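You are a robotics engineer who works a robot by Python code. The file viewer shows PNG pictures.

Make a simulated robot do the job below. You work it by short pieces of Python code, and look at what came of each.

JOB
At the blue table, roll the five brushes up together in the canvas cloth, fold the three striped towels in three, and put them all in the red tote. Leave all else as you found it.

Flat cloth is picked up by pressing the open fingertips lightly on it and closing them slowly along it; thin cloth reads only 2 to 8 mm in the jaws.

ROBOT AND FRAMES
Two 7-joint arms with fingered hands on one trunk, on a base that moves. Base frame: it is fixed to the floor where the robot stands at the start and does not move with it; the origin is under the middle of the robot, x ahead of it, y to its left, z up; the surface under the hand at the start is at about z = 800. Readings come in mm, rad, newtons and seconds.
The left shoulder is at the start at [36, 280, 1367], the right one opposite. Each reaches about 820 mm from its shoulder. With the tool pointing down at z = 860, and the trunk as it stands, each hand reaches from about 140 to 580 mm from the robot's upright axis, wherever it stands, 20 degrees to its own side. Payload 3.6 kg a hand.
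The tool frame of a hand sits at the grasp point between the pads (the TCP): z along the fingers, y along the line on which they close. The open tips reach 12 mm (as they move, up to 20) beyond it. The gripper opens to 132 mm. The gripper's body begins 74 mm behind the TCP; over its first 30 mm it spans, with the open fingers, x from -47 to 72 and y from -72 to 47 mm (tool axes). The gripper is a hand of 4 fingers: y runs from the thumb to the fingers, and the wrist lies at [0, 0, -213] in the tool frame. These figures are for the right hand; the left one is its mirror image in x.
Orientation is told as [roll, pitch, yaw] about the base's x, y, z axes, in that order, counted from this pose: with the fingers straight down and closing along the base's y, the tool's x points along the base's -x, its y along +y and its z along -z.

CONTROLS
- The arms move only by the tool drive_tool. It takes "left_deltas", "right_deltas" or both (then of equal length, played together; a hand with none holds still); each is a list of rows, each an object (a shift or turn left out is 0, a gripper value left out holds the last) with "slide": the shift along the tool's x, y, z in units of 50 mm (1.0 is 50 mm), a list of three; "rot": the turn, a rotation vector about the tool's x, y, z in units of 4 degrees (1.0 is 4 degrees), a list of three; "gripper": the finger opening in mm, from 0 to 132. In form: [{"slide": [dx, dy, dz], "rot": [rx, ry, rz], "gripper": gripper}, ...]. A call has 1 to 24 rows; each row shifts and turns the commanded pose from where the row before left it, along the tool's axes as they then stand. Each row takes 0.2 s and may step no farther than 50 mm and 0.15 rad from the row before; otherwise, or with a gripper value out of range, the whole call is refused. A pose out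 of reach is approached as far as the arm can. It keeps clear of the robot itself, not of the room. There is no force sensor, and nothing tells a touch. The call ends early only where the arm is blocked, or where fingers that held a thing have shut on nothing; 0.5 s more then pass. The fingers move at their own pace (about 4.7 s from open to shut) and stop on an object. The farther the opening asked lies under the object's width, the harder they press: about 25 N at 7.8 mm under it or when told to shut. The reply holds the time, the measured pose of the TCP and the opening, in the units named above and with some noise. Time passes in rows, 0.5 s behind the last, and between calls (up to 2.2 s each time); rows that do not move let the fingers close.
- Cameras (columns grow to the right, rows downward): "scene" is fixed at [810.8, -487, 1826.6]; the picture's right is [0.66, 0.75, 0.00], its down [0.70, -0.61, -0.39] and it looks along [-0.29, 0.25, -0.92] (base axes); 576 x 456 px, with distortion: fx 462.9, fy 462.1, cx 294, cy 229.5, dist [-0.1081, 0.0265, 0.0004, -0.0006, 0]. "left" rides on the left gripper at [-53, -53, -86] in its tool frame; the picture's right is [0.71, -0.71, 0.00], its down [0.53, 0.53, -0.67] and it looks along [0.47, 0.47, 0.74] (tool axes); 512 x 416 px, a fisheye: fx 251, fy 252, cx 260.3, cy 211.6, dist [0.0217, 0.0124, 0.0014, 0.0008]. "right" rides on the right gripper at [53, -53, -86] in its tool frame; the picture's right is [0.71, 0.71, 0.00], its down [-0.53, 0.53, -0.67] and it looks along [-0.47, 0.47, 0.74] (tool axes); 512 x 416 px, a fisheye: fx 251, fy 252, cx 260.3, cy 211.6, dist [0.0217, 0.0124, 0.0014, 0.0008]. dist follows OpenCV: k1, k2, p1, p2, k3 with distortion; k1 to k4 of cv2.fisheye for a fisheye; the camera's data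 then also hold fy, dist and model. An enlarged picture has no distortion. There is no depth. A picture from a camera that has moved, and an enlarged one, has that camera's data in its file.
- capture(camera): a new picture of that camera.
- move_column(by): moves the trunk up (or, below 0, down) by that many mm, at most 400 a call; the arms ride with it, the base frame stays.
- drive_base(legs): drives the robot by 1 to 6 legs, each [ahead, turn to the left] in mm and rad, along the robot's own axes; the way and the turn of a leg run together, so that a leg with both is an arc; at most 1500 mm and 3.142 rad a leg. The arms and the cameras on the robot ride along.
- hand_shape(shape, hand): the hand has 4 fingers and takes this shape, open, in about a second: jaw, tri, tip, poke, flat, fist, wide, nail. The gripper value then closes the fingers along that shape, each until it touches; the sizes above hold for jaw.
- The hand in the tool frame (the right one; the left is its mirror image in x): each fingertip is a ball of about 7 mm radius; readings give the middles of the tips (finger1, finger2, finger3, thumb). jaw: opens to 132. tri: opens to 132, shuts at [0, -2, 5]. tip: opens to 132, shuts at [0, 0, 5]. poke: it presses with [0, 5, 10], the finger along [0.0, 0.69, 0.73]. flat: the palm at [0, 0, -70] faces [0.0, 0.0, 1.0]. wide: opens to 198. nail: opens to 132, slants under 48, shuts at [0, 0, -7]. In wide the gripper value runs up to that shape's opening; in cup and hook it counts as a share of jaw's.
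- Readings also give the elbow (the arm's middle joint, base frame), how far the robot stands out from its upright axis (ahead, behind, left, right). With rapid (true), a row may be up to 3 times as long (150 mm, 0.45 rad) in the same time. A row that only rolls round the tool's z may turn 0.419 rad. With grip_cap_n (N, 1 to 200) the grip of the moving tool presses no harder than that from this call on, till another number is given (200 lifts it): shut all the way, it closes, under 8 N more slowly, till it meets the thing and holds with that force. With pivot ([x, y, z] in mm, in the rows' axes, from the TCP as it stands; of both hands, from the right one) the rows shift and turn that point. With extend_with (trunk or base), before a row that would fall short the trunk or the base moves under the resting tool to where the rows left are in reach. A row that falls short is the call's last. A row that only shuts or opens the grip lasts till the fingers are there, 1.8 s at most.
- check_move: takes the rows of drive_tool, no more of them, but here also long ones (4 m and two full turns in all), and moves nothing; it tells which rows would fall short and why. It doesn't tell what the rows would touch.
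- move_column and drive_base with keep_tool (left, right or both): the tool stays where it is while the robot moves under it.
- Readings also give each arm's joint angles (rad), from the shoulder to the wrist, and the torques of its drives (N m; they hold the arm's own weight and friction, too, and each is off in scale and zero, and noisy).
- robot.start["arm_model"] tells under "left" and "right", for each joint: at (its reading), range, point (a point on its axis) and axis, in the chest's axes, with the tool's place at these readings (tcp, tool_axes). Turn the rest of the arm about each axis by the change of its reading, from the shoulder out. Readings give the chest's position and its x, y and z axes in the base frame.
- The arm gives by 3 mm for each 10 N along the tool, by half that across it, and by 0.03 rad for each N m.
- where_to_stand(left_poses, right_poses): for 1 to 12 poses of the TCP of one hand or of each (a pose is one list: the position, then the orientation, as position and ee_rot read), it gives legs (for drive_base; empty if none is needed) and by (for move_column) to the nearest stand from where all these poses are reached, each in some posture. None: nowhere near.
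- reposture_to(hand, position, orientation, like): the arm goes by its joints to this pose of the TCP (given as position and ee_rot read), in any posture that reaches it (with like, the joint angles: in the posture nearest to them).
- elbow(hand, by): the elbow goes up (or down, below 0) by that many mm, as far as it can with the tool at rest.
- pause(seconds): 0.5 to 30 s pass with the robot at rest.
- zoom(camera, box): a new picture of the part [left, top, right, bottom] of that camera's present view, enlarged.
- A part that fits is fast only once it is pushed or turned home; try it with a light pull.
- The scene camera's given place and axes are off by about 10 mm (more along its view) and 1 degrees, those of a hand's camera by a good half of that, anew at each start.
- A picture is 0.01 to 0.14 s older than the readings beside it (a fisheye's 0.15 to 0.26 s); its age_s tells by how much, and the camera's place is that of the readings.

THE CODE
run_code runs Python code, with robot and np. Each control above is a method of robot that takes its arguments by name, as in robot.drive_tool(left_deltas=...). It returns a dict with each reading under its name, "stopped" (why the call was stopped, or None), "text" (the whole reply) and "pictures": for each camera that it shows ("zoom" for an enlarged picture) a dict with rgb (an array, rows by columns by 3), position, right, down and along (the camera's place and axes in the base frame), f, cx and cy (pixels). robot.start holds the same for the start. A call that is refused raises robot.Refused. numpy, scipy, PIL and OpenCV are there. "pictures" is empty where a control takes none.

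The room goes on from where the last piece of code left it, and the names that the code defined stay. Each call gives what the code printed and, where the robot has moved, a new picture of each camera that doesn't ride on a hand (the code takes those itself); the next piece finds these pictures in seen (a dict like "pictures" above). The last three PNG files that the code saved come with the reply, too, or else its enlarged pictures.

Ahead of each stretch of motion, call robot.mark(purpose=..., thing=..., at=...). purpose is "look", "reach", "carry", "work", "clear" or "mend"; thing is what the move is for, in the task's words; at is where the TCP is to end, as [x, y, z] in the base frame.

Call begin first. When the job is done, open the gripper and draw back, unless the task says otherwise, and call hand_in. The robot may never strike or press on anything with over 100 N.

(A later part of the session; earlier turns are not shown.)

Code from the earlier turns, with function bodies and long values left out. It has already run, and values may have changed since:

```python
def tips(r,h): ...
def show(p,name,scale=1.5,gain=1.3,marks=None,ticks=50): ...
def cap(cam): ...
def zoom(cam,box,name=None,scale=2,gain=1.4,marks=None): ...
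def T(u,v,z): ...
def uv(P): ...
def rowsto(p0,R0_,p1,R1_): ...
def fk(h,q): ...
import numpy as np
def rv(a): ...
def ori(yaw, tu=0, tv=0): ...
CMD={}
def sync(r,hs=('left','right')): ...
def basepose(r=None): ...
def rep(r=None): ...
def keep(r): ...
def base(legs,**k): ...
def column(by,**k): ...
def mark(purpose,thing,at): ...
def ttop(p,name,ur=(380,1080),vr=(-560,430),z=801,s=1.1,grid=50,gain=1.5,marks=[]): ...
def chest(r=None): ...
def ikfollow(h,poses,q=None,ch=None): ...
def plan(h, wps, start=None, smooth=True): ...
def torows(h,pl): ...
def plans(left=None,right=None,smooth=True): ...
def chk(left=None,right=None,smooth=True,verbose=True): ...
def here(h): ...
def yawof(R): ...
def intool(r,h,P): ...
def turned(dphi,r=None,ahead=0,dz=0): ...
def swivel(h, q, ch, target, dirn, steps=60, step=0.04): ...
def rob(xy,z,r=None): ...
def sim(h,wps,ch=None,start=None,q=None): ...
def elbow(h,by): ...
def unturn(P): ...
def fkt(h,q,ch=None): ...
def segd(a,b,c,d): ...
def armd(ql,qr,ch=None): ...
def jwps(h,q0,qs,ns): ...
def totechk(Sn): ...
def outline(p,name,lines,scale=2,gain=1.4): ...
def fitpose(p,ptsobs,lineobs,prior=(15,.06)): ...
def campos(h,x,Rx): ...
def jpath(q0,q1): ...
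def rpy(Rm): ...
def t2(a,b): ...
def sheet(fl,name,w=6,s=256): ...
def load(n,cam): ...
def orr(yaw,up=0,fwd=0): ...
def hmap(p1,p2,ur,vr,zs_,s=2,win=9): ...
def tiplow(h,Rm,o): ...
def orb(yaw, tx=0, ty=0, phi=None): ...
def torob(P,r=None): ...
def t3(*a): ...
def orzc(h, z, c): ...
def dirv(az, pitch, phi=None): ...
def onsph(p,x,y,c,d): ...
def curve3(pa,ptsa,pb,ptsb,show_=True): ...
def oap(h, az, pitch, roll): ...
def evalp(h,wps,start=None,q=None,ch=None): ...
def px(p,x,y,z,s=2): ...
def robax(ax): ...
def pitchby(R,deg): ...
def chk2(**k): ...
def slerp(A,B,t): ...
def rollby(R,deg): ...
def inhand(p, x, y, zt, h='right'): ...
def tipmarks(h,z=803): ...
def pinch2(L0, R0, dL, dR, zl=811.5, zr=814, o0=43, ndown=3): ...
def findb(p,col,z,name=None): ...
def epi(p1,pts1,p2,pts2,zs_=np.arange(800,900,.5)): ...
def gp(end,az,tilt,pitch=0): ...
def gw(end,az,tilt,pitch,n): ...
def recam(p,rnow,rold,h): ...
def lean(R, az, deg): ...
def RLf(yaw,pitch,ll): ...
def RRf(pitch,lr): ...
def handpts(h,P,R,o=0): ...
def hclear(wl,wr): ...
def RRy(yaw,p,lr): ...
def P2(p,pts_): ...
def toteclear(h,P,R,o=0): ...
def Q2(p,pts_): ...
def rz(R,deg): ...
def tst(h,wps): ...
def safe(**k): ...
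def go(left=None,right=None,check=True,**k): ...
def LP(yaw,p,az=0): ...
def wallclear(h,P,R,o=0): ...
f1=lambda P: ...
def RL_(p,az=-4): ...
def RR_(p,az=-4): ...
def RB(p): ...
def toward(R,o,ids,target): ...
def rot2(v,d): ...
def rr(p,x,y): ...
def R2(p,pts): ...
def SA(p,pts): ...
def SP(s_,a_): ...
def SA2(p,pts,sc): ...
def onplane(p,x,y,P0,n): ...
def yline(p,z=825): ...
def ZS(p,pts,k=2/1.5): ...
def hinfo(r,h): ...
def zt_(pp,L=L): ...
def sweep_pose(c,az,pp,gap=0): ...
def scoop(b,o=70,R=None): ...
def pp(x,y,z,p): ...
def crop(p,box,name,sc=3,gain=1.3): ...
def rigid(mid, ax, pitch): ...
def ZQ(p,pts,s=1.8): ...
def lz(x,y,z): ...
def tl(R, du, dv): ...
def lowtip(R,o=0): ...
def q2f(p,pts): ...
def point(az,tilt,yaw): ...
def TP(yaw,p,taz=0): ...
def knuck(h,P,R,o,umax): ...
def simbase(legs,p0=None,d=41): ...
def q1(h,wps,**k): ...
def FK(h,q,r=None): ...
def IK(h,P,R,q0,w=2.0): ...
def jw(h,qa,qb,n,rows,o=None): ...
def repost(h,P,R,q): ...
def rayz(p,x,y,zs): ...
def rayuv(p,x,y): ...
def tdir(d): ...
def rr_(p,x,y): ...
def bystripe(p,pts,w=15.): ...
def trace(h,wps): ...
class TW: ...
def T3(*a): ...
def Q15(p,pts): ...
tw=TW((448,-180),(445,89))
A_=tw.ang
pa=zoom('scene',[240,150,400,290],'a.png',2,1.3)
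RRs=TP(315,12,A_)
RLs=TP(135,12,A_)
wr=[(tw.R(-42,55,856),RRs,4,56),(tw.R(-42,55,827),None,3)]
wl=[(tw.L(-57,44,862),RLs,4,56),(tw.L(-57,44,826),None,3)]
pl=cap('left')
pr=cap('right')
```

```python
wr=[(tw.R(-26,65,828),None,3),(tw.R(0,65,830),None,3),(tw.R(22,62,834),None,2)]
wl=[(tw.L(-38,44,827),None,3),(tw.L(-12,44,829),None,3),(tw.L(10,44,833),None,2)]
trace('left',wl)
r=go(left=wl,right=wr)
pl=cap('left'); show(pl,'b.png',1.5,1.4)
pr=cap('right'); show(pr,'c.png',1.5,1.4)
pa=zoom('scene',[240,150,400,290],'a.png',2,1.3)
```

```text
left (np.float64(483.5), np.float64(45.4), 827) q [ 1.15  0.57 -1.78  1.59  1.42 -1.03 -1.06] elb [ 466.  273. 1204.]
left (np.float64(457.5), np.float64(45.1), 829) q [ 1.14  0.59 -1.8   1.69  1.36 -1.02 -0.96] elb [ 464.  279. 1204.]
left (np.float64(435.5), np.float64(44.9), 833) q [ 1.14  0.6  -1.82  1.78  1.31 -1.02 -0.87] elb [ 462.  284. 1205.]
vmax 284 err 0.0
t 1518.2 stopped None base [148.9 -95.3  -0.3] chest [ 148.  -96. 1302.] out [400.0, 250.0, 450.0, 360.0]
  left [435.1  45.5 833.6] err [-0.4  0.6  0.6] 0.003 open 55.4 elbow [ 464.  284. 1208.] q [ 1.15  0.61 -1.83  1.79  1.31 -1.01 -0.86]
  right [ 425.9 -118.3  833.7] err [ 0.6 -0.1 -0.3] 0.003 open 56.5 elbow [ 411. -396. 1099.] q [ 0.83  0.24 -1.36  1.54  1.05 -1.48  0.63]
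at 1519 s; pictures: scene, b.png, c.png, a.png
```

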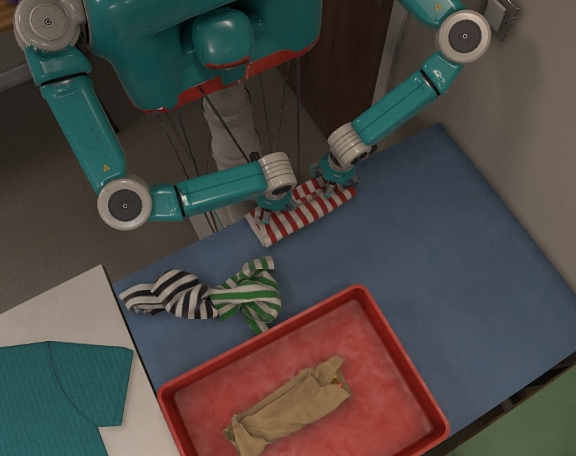

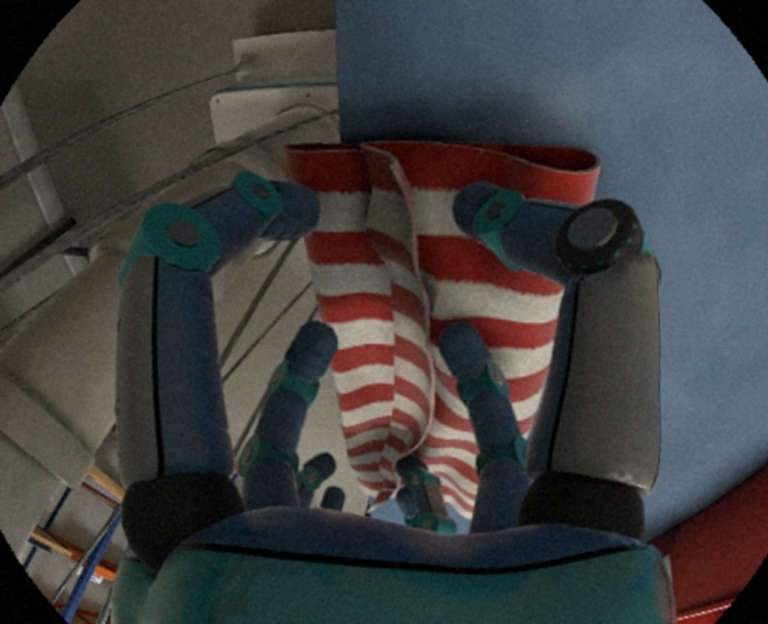

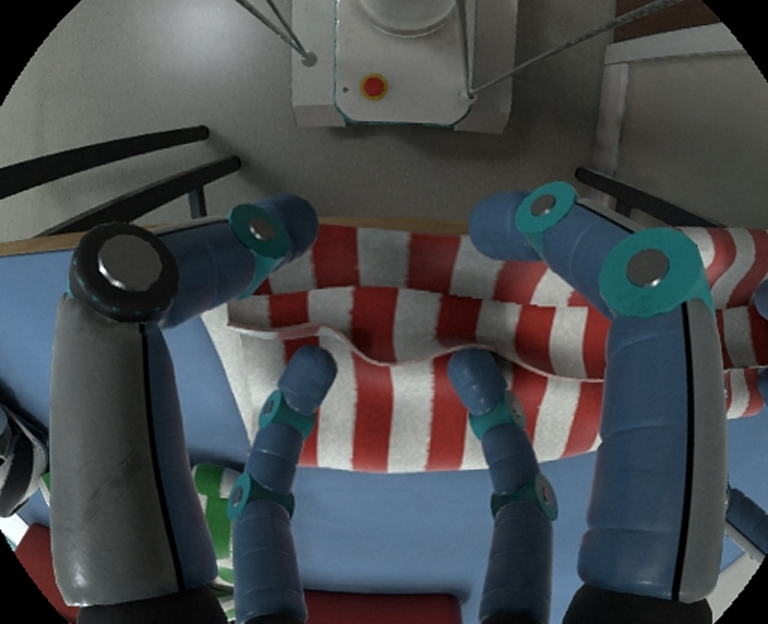

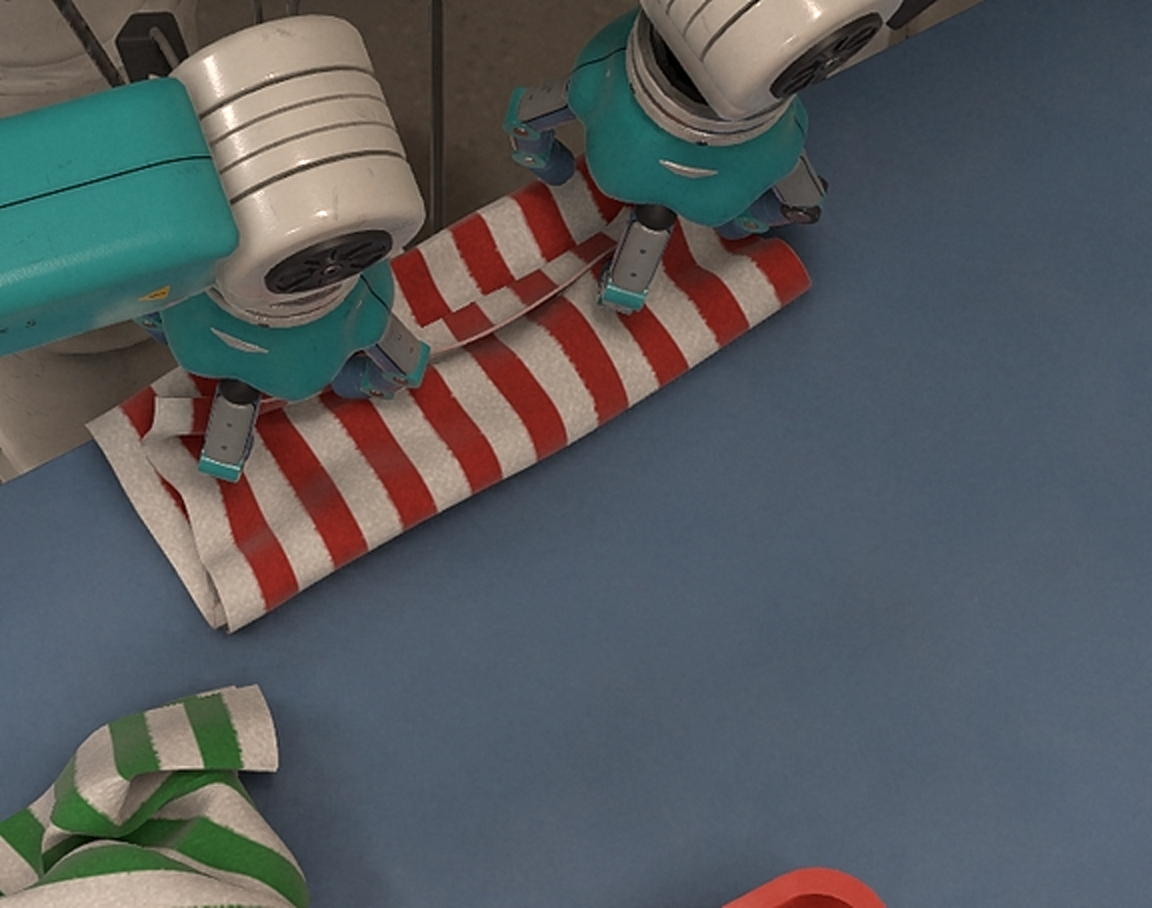

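```python
pl=cap('left'); pr=cap('right')
show(pl,'b.png',2,1.5); show(pr,'c.png',2,1.5)
print('scene',Q2(pa,[(86,427,806),(185,368,808),(395,258,808),(515,193,808),(580,158,808),(228,632,808),(500,478,808),(811,285,810)]))
print('left',Q15(pl,[(287,150,807),(365,147,815),(392,158,835),(598,160,812),(340,100,801),(315,300,807),(392,300,815),(428,300,835)]))
print('right',Q15(pr,[(320,225,807),(450,234,807),(700,228,807),(230,296,813),(450,293,813),(230,325,828),(470,346,835),(100,238,801),(440,232,801)]))
print(np.round([uv(x) for x in tips(r,'left')]));print(np.round([uv(x) for x in tips(r,'right')]))
```

```text
scene [(411, -186), (408, -142), (405, -48), (403, 7), (402, 37), (513, -178), (507, -59), (495, 87)]
left [(397, 79), (425, 83), (437, 87), (490, 88), (414, 94), (400, 17), (434, 29), (448, 48)]
right [(409, -141), (411, -102), (401, -6), (430, -171), (428, -101), (432, -166), (433, -98), (411, -230), (413, -104)]
[[410.  70. 834.]
 [411.  21. 833.]
 [458.  21. 822.]
 [458.  71. 823.]]
[[ 401.  -95.  834.]
 [ 449.  -94.  824.]
 [ 450. -143.  824.]
 [ 401. -143.  834.]]
at 1519 s; pictures: b.png, c.png
```

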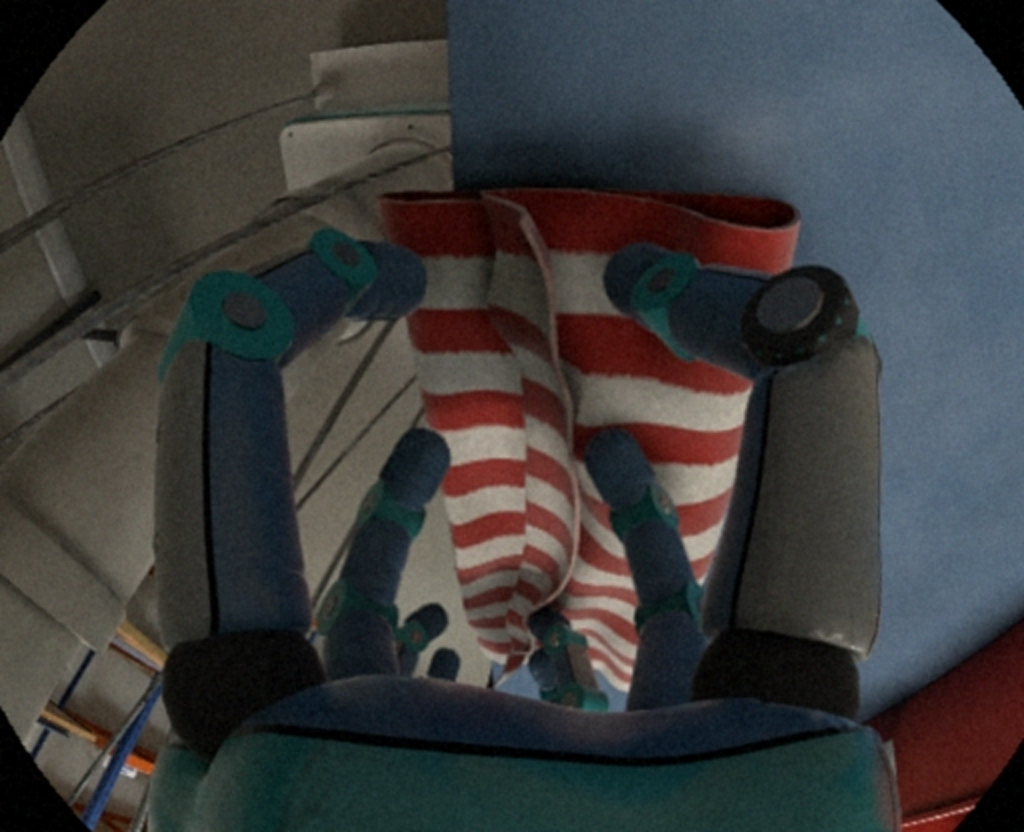

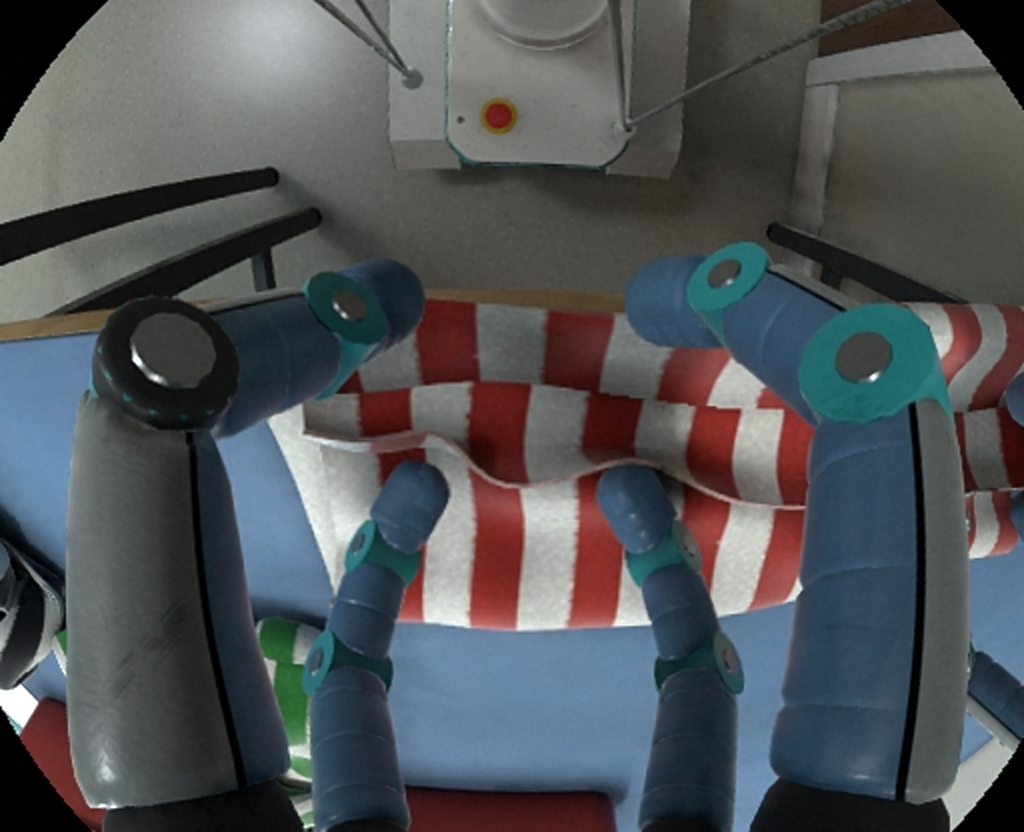

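```python
def byfar(uf,zf,v,p,o):
    l=(o+14)/2.83; a=np.radians(-p)
    return (round(uf-l*np.cos(a)-5*np.sin(a),1),v,round(zf-l*np.sin(a)+5*np.cos(a),1))
def bynear(un,zn,v,p,o):
    l=(o+14)/2.83; a=np.radians(-p)
    return (round(un+l*np.cos(a)-5*np.sin(a),1),v,round(zn+l*np.sin(a)+5*np.cos(a),1))
wl=[(byfar(454,822,41,4,90),TP(135,4,0),7,90),(byfar(450,821,40,-16,90),TP(135,-16,0),3),(byfar(448,820,40,-35,90),TP(135,-35,0),3)]
wr=[(byfar(440,821,-126,4,90),TP(315,4,0),7,90),(byfar(434,820,-130,-16,90),TP(315,-16,0),3),(byfar(431,820,-132,-35,90),TP(315,-35,0),3)]
trace('left',wl); trace('right',wr); tst('left',wl); tst('right',wr)
print(hclear([(w[0],w[1]) for w in wl],[(w[0],w[1]) for w in wr]))
```

```text
left (np.float64(417.7), 41, np.float64(829.6)) q [ 1.13  0.59 -1.87  1.92  1.03 -1.04 -0.61] elb [ 461.  282. 1199.]
left (np.float64(413.3), 40, np.float64(815.7)) q [ 1.02  0.53 -1.96  2.03  0.46 -1.27 -0.25] elb [ 445.  275. 1162.]
left (np.float64(415.0), 40, np.float64(803.0)) q [ 0.9   0.43 -2.08  1.98  0.05 -1.52 -0.08] elb [ 421.  258. 1118.]
vmax 283 err 0.0
right (np.float64(403.7), -126, np.float64(828.6)) q [ 0.79  0.28 -1.44  1.71  0.86 -1.47  0.79] elb [ 402. -411. 1090.]
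right (np.float64(397.3), -130, np.float64(814.7)) q [ 0.74  0.27 -1.63  1.83  0.41 -1.52  1.04] elb [ 387. -410. 1076.]
right (np.float64(398.0), -132, np.float64(803.0)) q [ 0.69  0.2  -1.82  1.78  0.01 -1.62  1.22] elb [ 367. -394. 1058.]
vmax -394 err 0.0
left q [ 0.9   0.43 -2.08  1.98  0.05 -1.52 -0.08] elbow vmax 283 zmin 1118 rob [ 270.  355. 1118.] err 0.0 ['every row is in reach']
right q [ 0.69  0.2  -1.82  1.78  0.01 -1.62  1.22] elbow vmax -394 zmin 1058 rob [ 220. -298. 1058.] err 0.0 ['every row is in reach']
[58, 61, 63]
at 1519 s; pictures: scene
```

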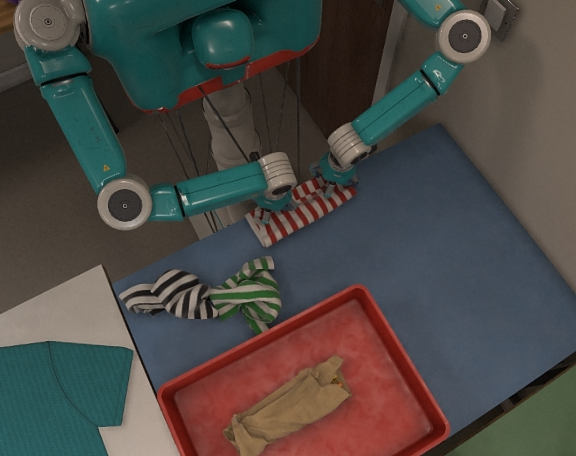

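```python
mark('reach','folded red striped towel',wr[-1][0])
r=go(left=wl,right=wr)
pl=cap('left'); pr=cap('right')
show(pl,'b.png',2,1.5); show(pr,'c.png',2,1.5)
pa=zoom('scene',[230,140,390,280],'a.png',2,1.3)
print(np.round([uv(x) for x in tips(r,'left')]));print(np.round([uv(x) for x in tips(r,'right')]))
```

```text
t 1521.7 stopped None base [148.9 -95.3  -0.3] chest [ 148.  -96. 1301.] out [350.0, 250.0, 420.0, 360.0]
  left [414.7  40.  803.7] err [-0.3 -0.   0.7] 0.004 open 88.7 elbow [ 422.  259. 1120.] q [ 0.91  0.44 -2.08  1.99  0.05 -1.53 -0.07]
  right [ 397.9 -131.6  803.1] err [-0.1  0.4  0.1] 0.004 open 88.0 elbow [ 370. -393. 1060.] q [ 0.7   0.2  -1.83  1.79  0.03 -1.63  1.23]
[[387.  77. 778.]
 [388.   4. 778.]
 [448.   4. 820.]
 [448.  77. 819.]]
[[ 371.  -96.  778.]
 [ 431.  -95.  820.]
 [ 430. -168.  819.]
 [ 371. -168.  778.]]
at 1522 s; pictures: scene, b.png, c.png, a.png
```

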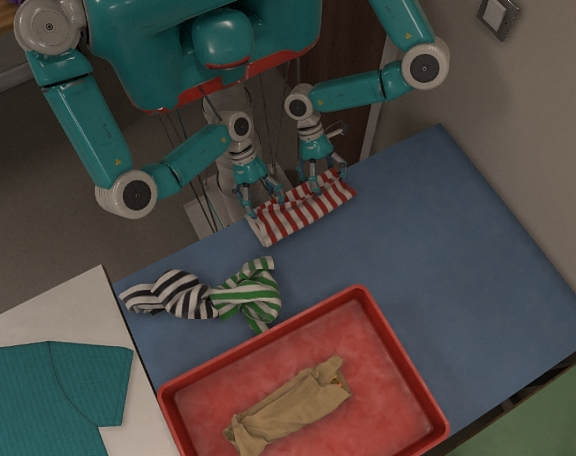

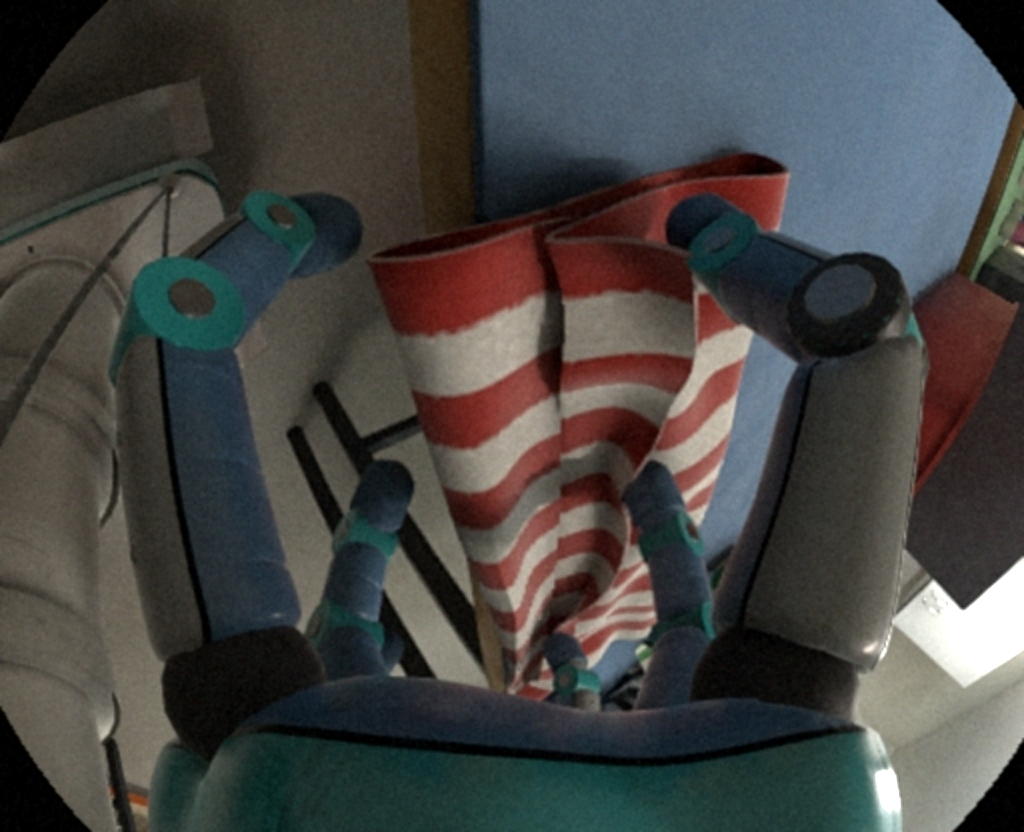

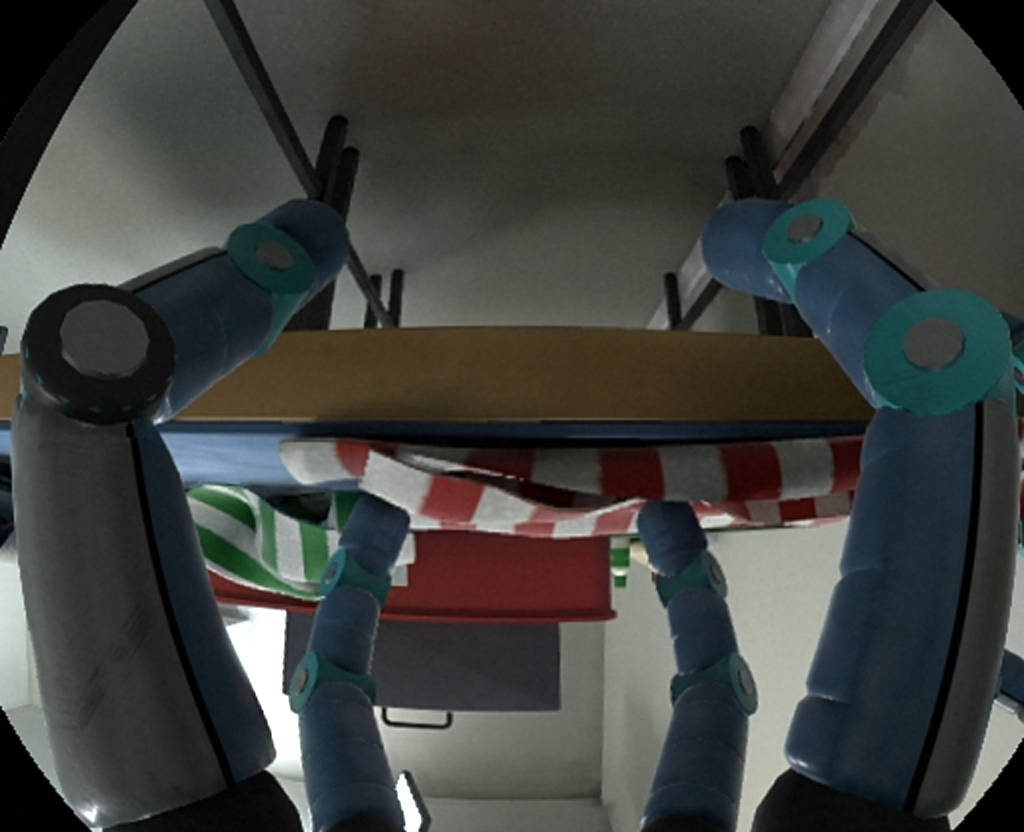

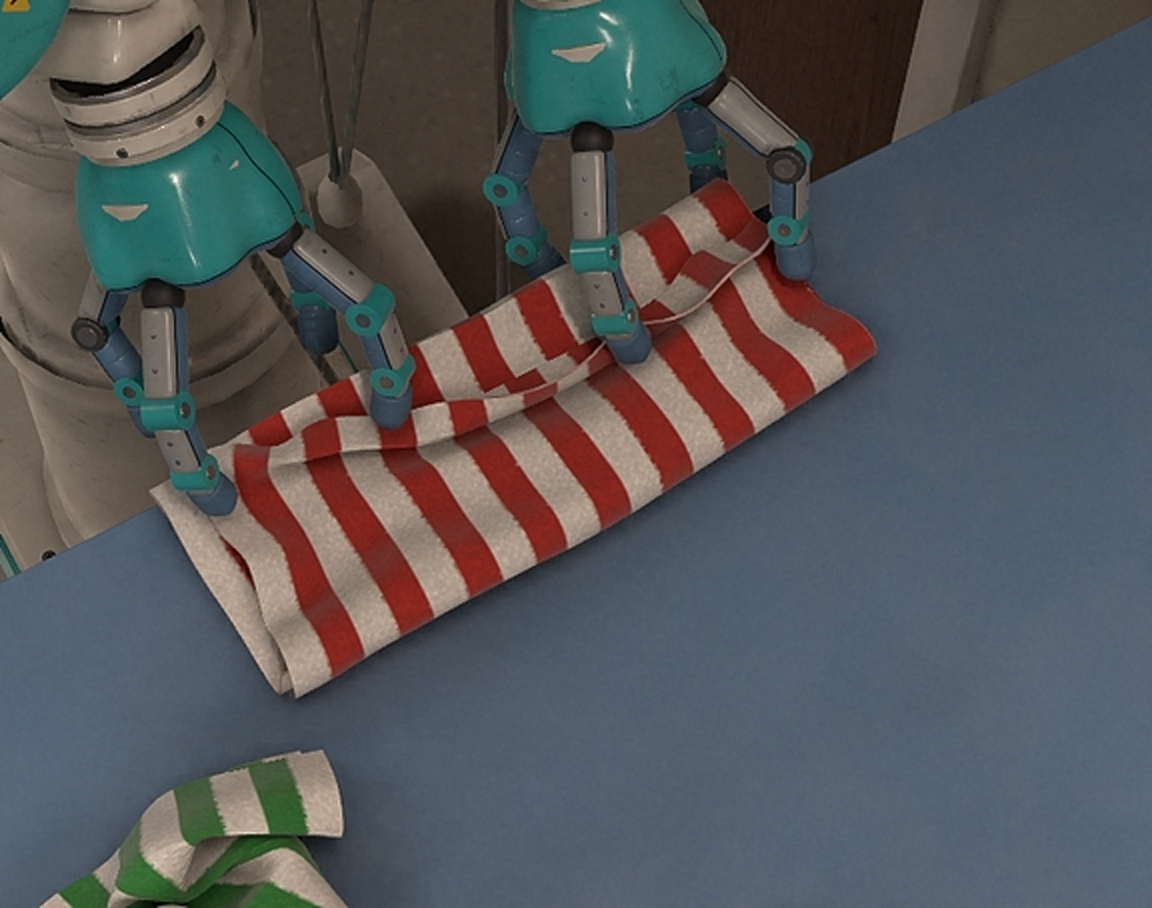

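```python
wr=[(byfar(438,830,-132,-35,90),None,2),(byfar(452,826,-132,-35,90),None,2),(byfar(452,816,-132,-35,90),None,2),(byfar(433,816,-132,-35,90),None,3)]
wl=[(byfar(448,820,40,-35,90),None,4),(byfar(443,820,40,-35,90),None,2),(byfar(433,820,40,-35,90),None,3)]
r=go(left=wl,right=wr)
pl=cap('left'); pr=cap('right')
show(pl,'b.png',2,1.5); show(pr,'c.png',2,1.5)
pa=zoom('scene',[230,140,390,280],'a.png',2,1.3)
```

```text
t 1523.9 stopped None base [148.9 -95.3  -0.3] chest [ 147.  -97. 1301.] out [350.0, 250.0, 420.0, 360.0]
  left [399.4  40.7 803.4] err [-0.6  0.7  0.4] 0.004 open 88.7 elbow [ 416.  258. 1113.] q [ 0.88  0.42 -2.09  2.01  0.03 -1.57 -0.06]
  right [ 399.9 -132.5  799.9] err [-0.1 -0.5  0.9] 0.003 open 88.0 elbow [ 370. -394. 1060.] q [ 0.7   0.2  -1.83  1.78  0.02 -1.61  1.23]
at 1524 s; pictures: scene, b.png, c.png, a.png
```

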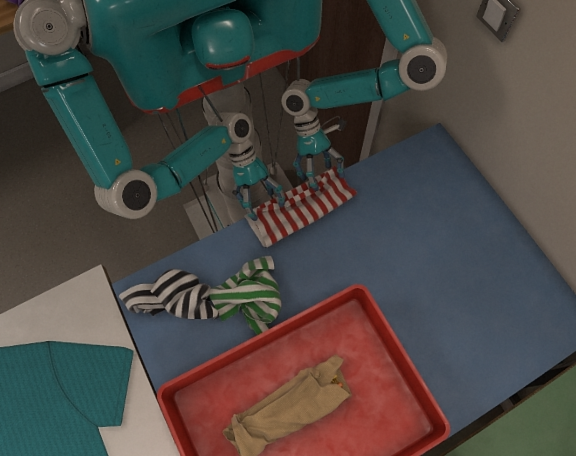

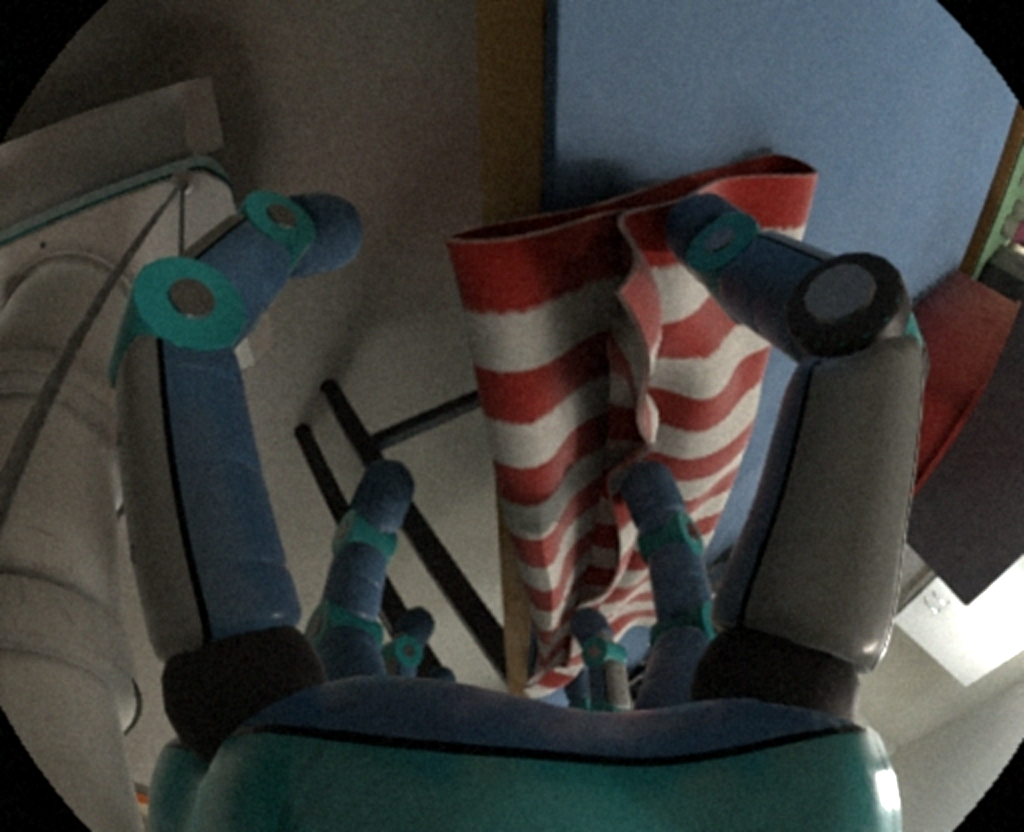

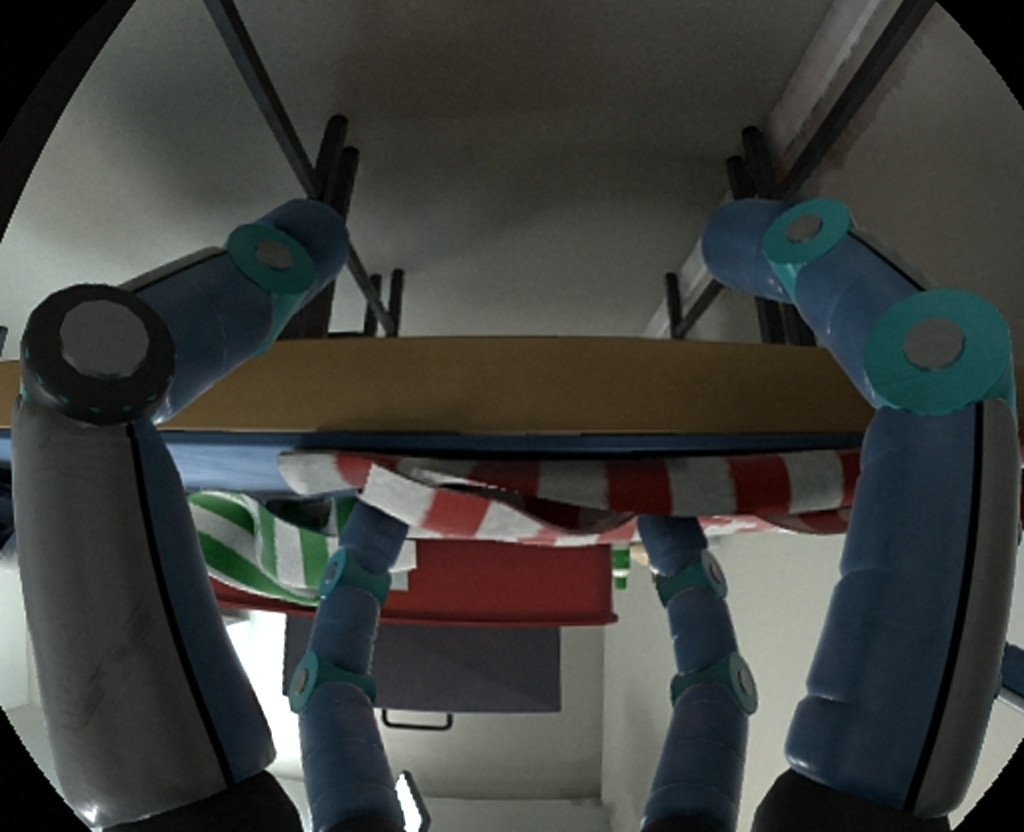

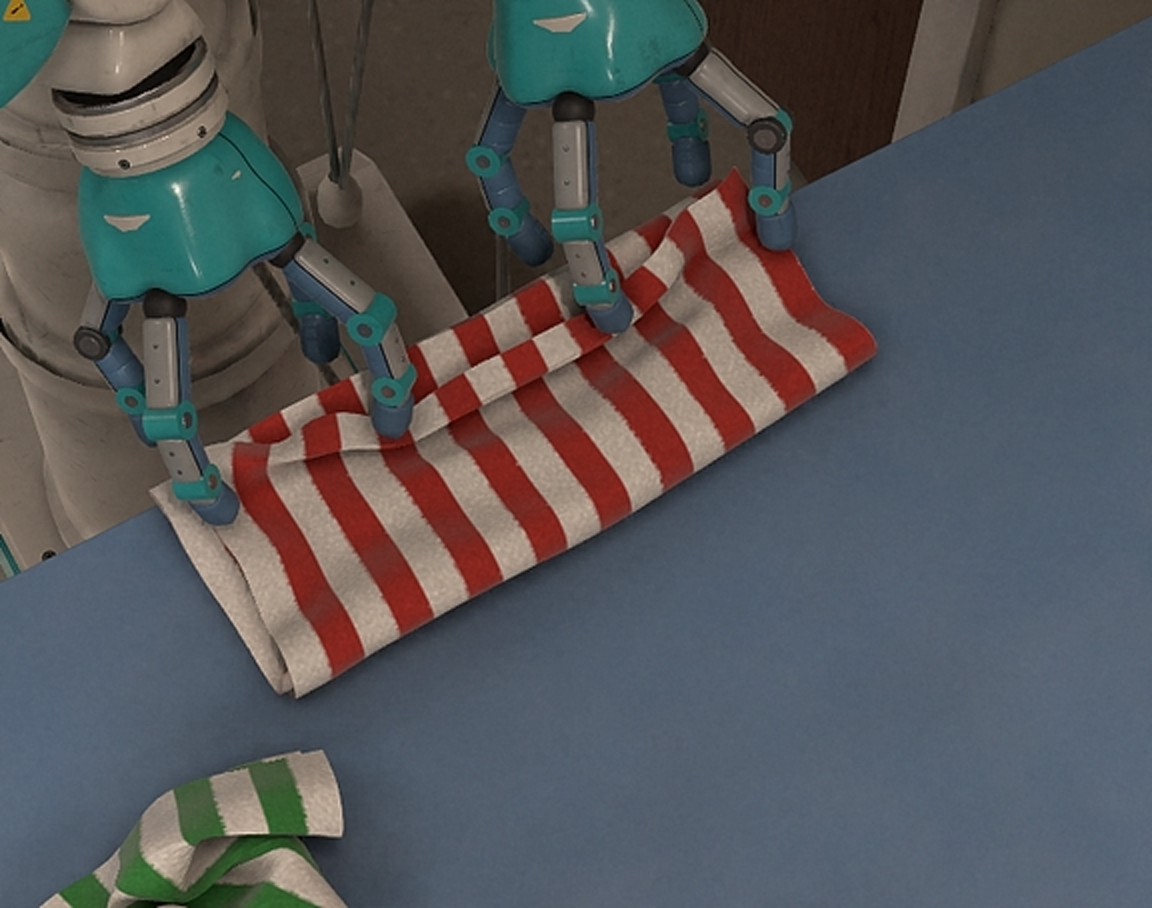

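```python
wr=[(byfar(438,824,-130,-35,90),None,1),(byfar(450,822,-130,-35,90),None,2),(byfar(450,812,-130,-35,90),None,2),(byfar(430,812,-130,-35,90),None,4)]
wl=[(byfar(433,820,40,-35,90),None,5),(byfar(425,820,40,-35,90),None,4)]
r=go(left=wl,right=wr)
pl=cap('left'); pr=cap('right')
show(pl,'b.png',2,1.5); show(pr,'c.png',2,1.5)
pa=zoom('scene',[230,140,390,280],'a.png',2,1.3)
```

```text
t 1526.7 stopped None base [148.9 -95.3  -0.3] chest [ 147.  -96. 1301.] out [340.0, 250.0, 420.0, 360.0]
  left [391.3  40.  803.4] err [-0.7 -0.   0.4] 0.005 open 88.7 elbow [ 413.  257. 1109.] q [ 0.87  0.42 -2.1   2.02  0.02 -1.59 -0.06]
  right [ 397.  -130.3  795.1] err [ 0.  -0.3  0.1] 0.003 open 89.8 elbow [ 365. -392. 1056.] q [ 0.68  0.19 -1.83  1.76  0.01 -1.61  1.22]
at 1527 s; pictures: scene, b.png, c.png, a.png
```

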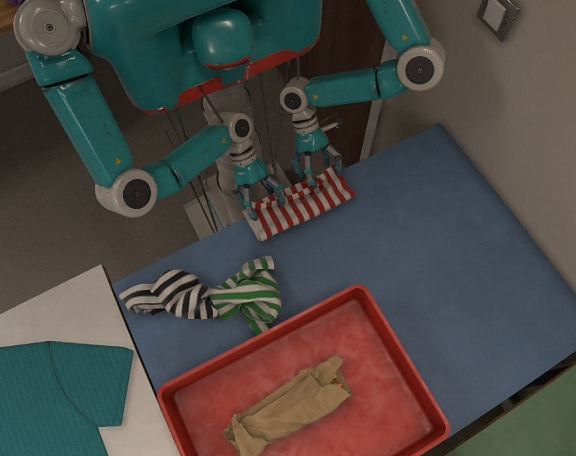

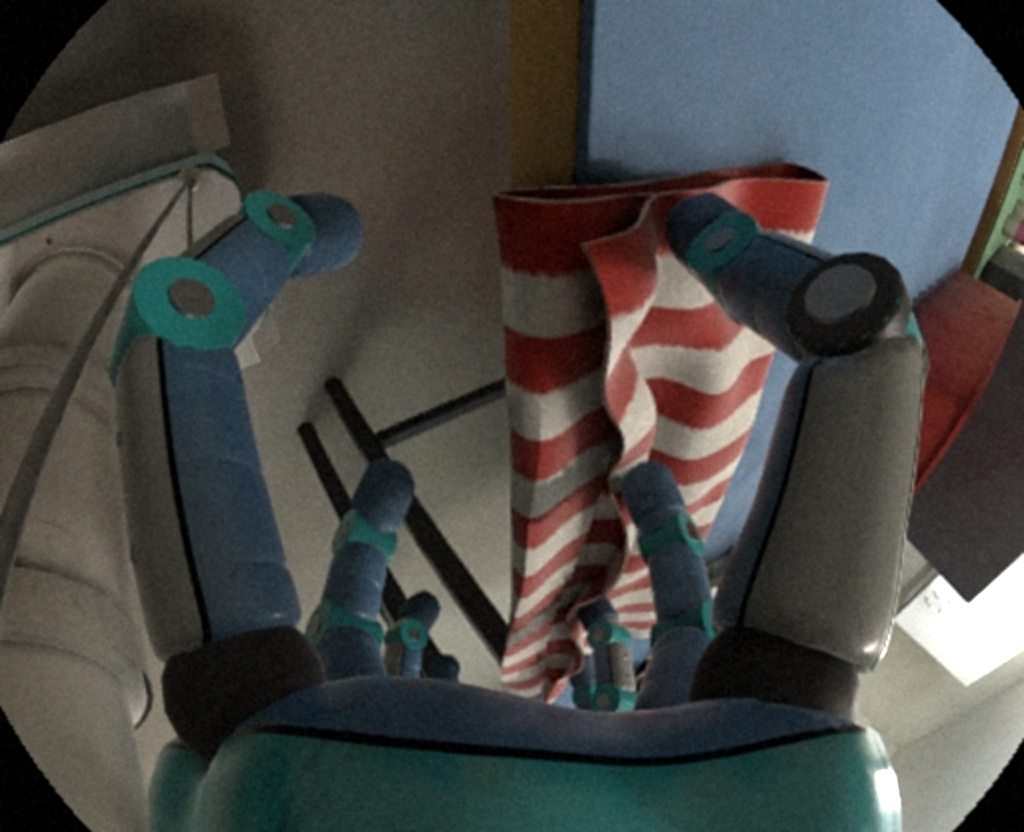

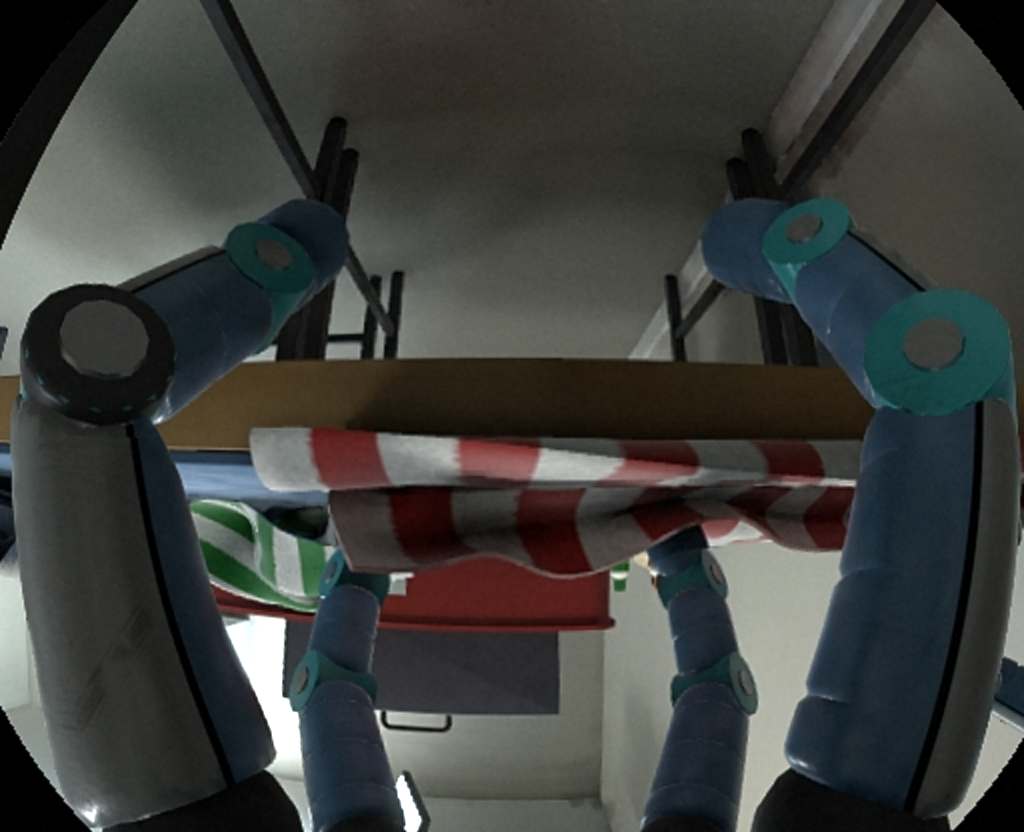

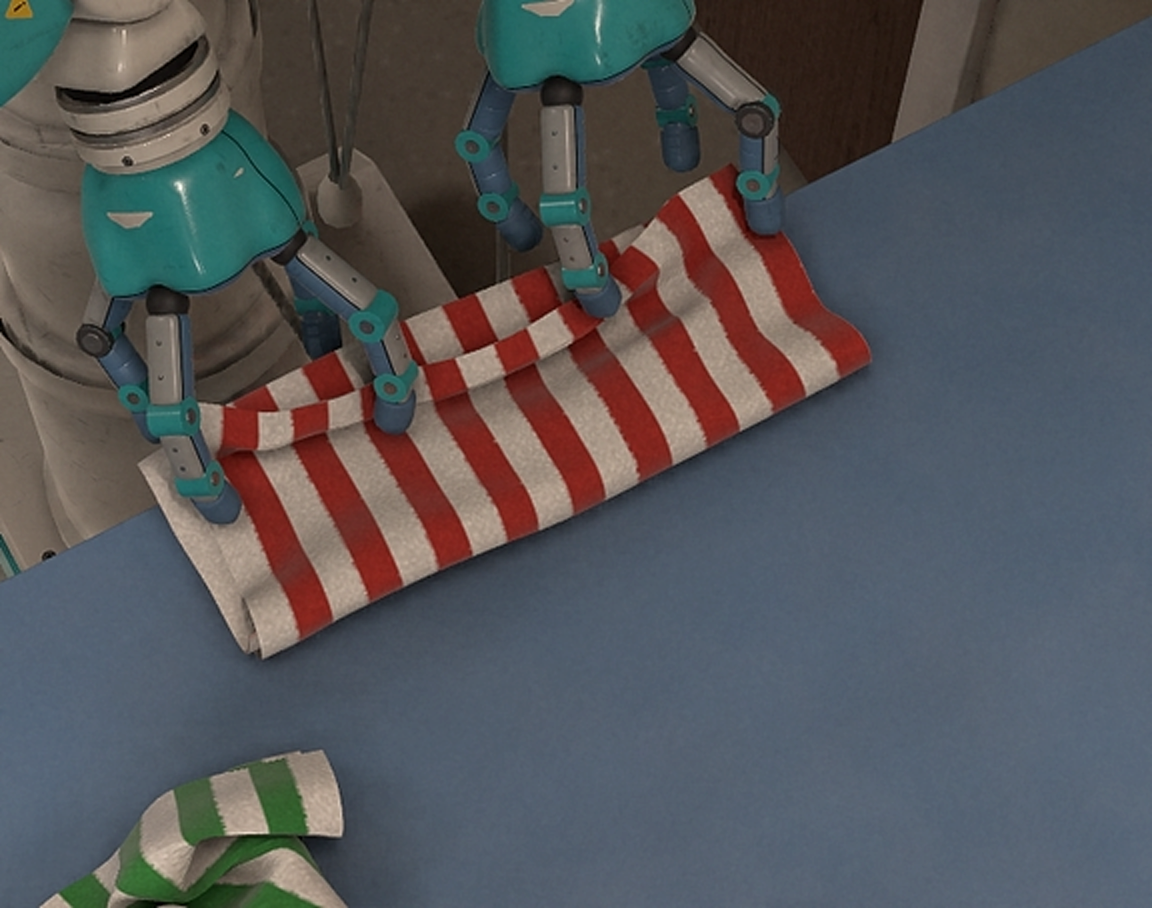

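```python
print(Q2(pa,[(138,463,806),(320,358,808),(470,295,808),(640,226,808),(261,658,808),(572,515,808),(872,358,810)]))
def seq(v,dz=0):
    return [(byfar(431,821+dz,v,-35,80),None,2,0),(byfar(431,822+dz,v,-35,45),None,6,0),(byfar(427,824+dz,v,-35,22),None,4,0),(byfar(421,824+dz,v,-35,6),None,3,0),(None,None,1,0)]
wr=seq(-134,0); wl=seq(36,-1)
print([w[0] for w in wr])
mark('carry','folded red striped towel',(950,-250,835))
r=go(left=wl,right=wr,grip_cap_n=14,smooth=False)
print(r['left_fingertips'],r['right_fingertips'])
pl=cap('left'); pr=cap('right')
show(pl,'b.png',1.5,1.5); show(pr,'c.png',1.5,1.5)
pa=zoom('scene',[230,140,390,280],'a.png',2,1.3)
```

```text
[(398, -185), (392, -103), (396, -39), (402, 35), (493, -181), (498, -50), (497, 84)]
[(np.float64(400.9), -134, np.float64(806.0)), (np.float64(411.1), -134, np.float64(814.1)), (np.float64(413.7), -134, np.float64(820.8)), (np.float64(412.3), -134, np.float64(824.0)), None]
t 1530.6 stopped None base [148.9 -95.3  -0.3] chest [ 148.  -97. 1302.] out [360.0, 250.0, 430.0, 370.0]
  left [412.2  36.5 823.4] err [-0.1  0.5  0.4] 0.004 open 0.0 elbow [ 425.  259. 1126.] q [ 0.92  0.44 -2.05  2.06  0.07 -1.58 -0.09]
  right [ 412.5 -134.4  824.3] err [ 0.2 -0.4  0.3] 0.003 open 0.0 elbow [ 381. -401. 1070.] q [ 0.74  0.23 -1.78  1.85  0.06 -1.65  1.2 ]
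[[-12.8, -0.2, 7.4], [0.4, 16.7, 4.3], [5.0, -0.4, 9.1], [0.0, -6.7, 8.3]] [[8.4, 0.2, 9.8], [0.0, 11.6, 8.0], [-12.1, -0.5, 8.9], [0.6, -8.4, 7.3]]
at 1531 s; pictures: scene, b.png, c.png, a.png
```

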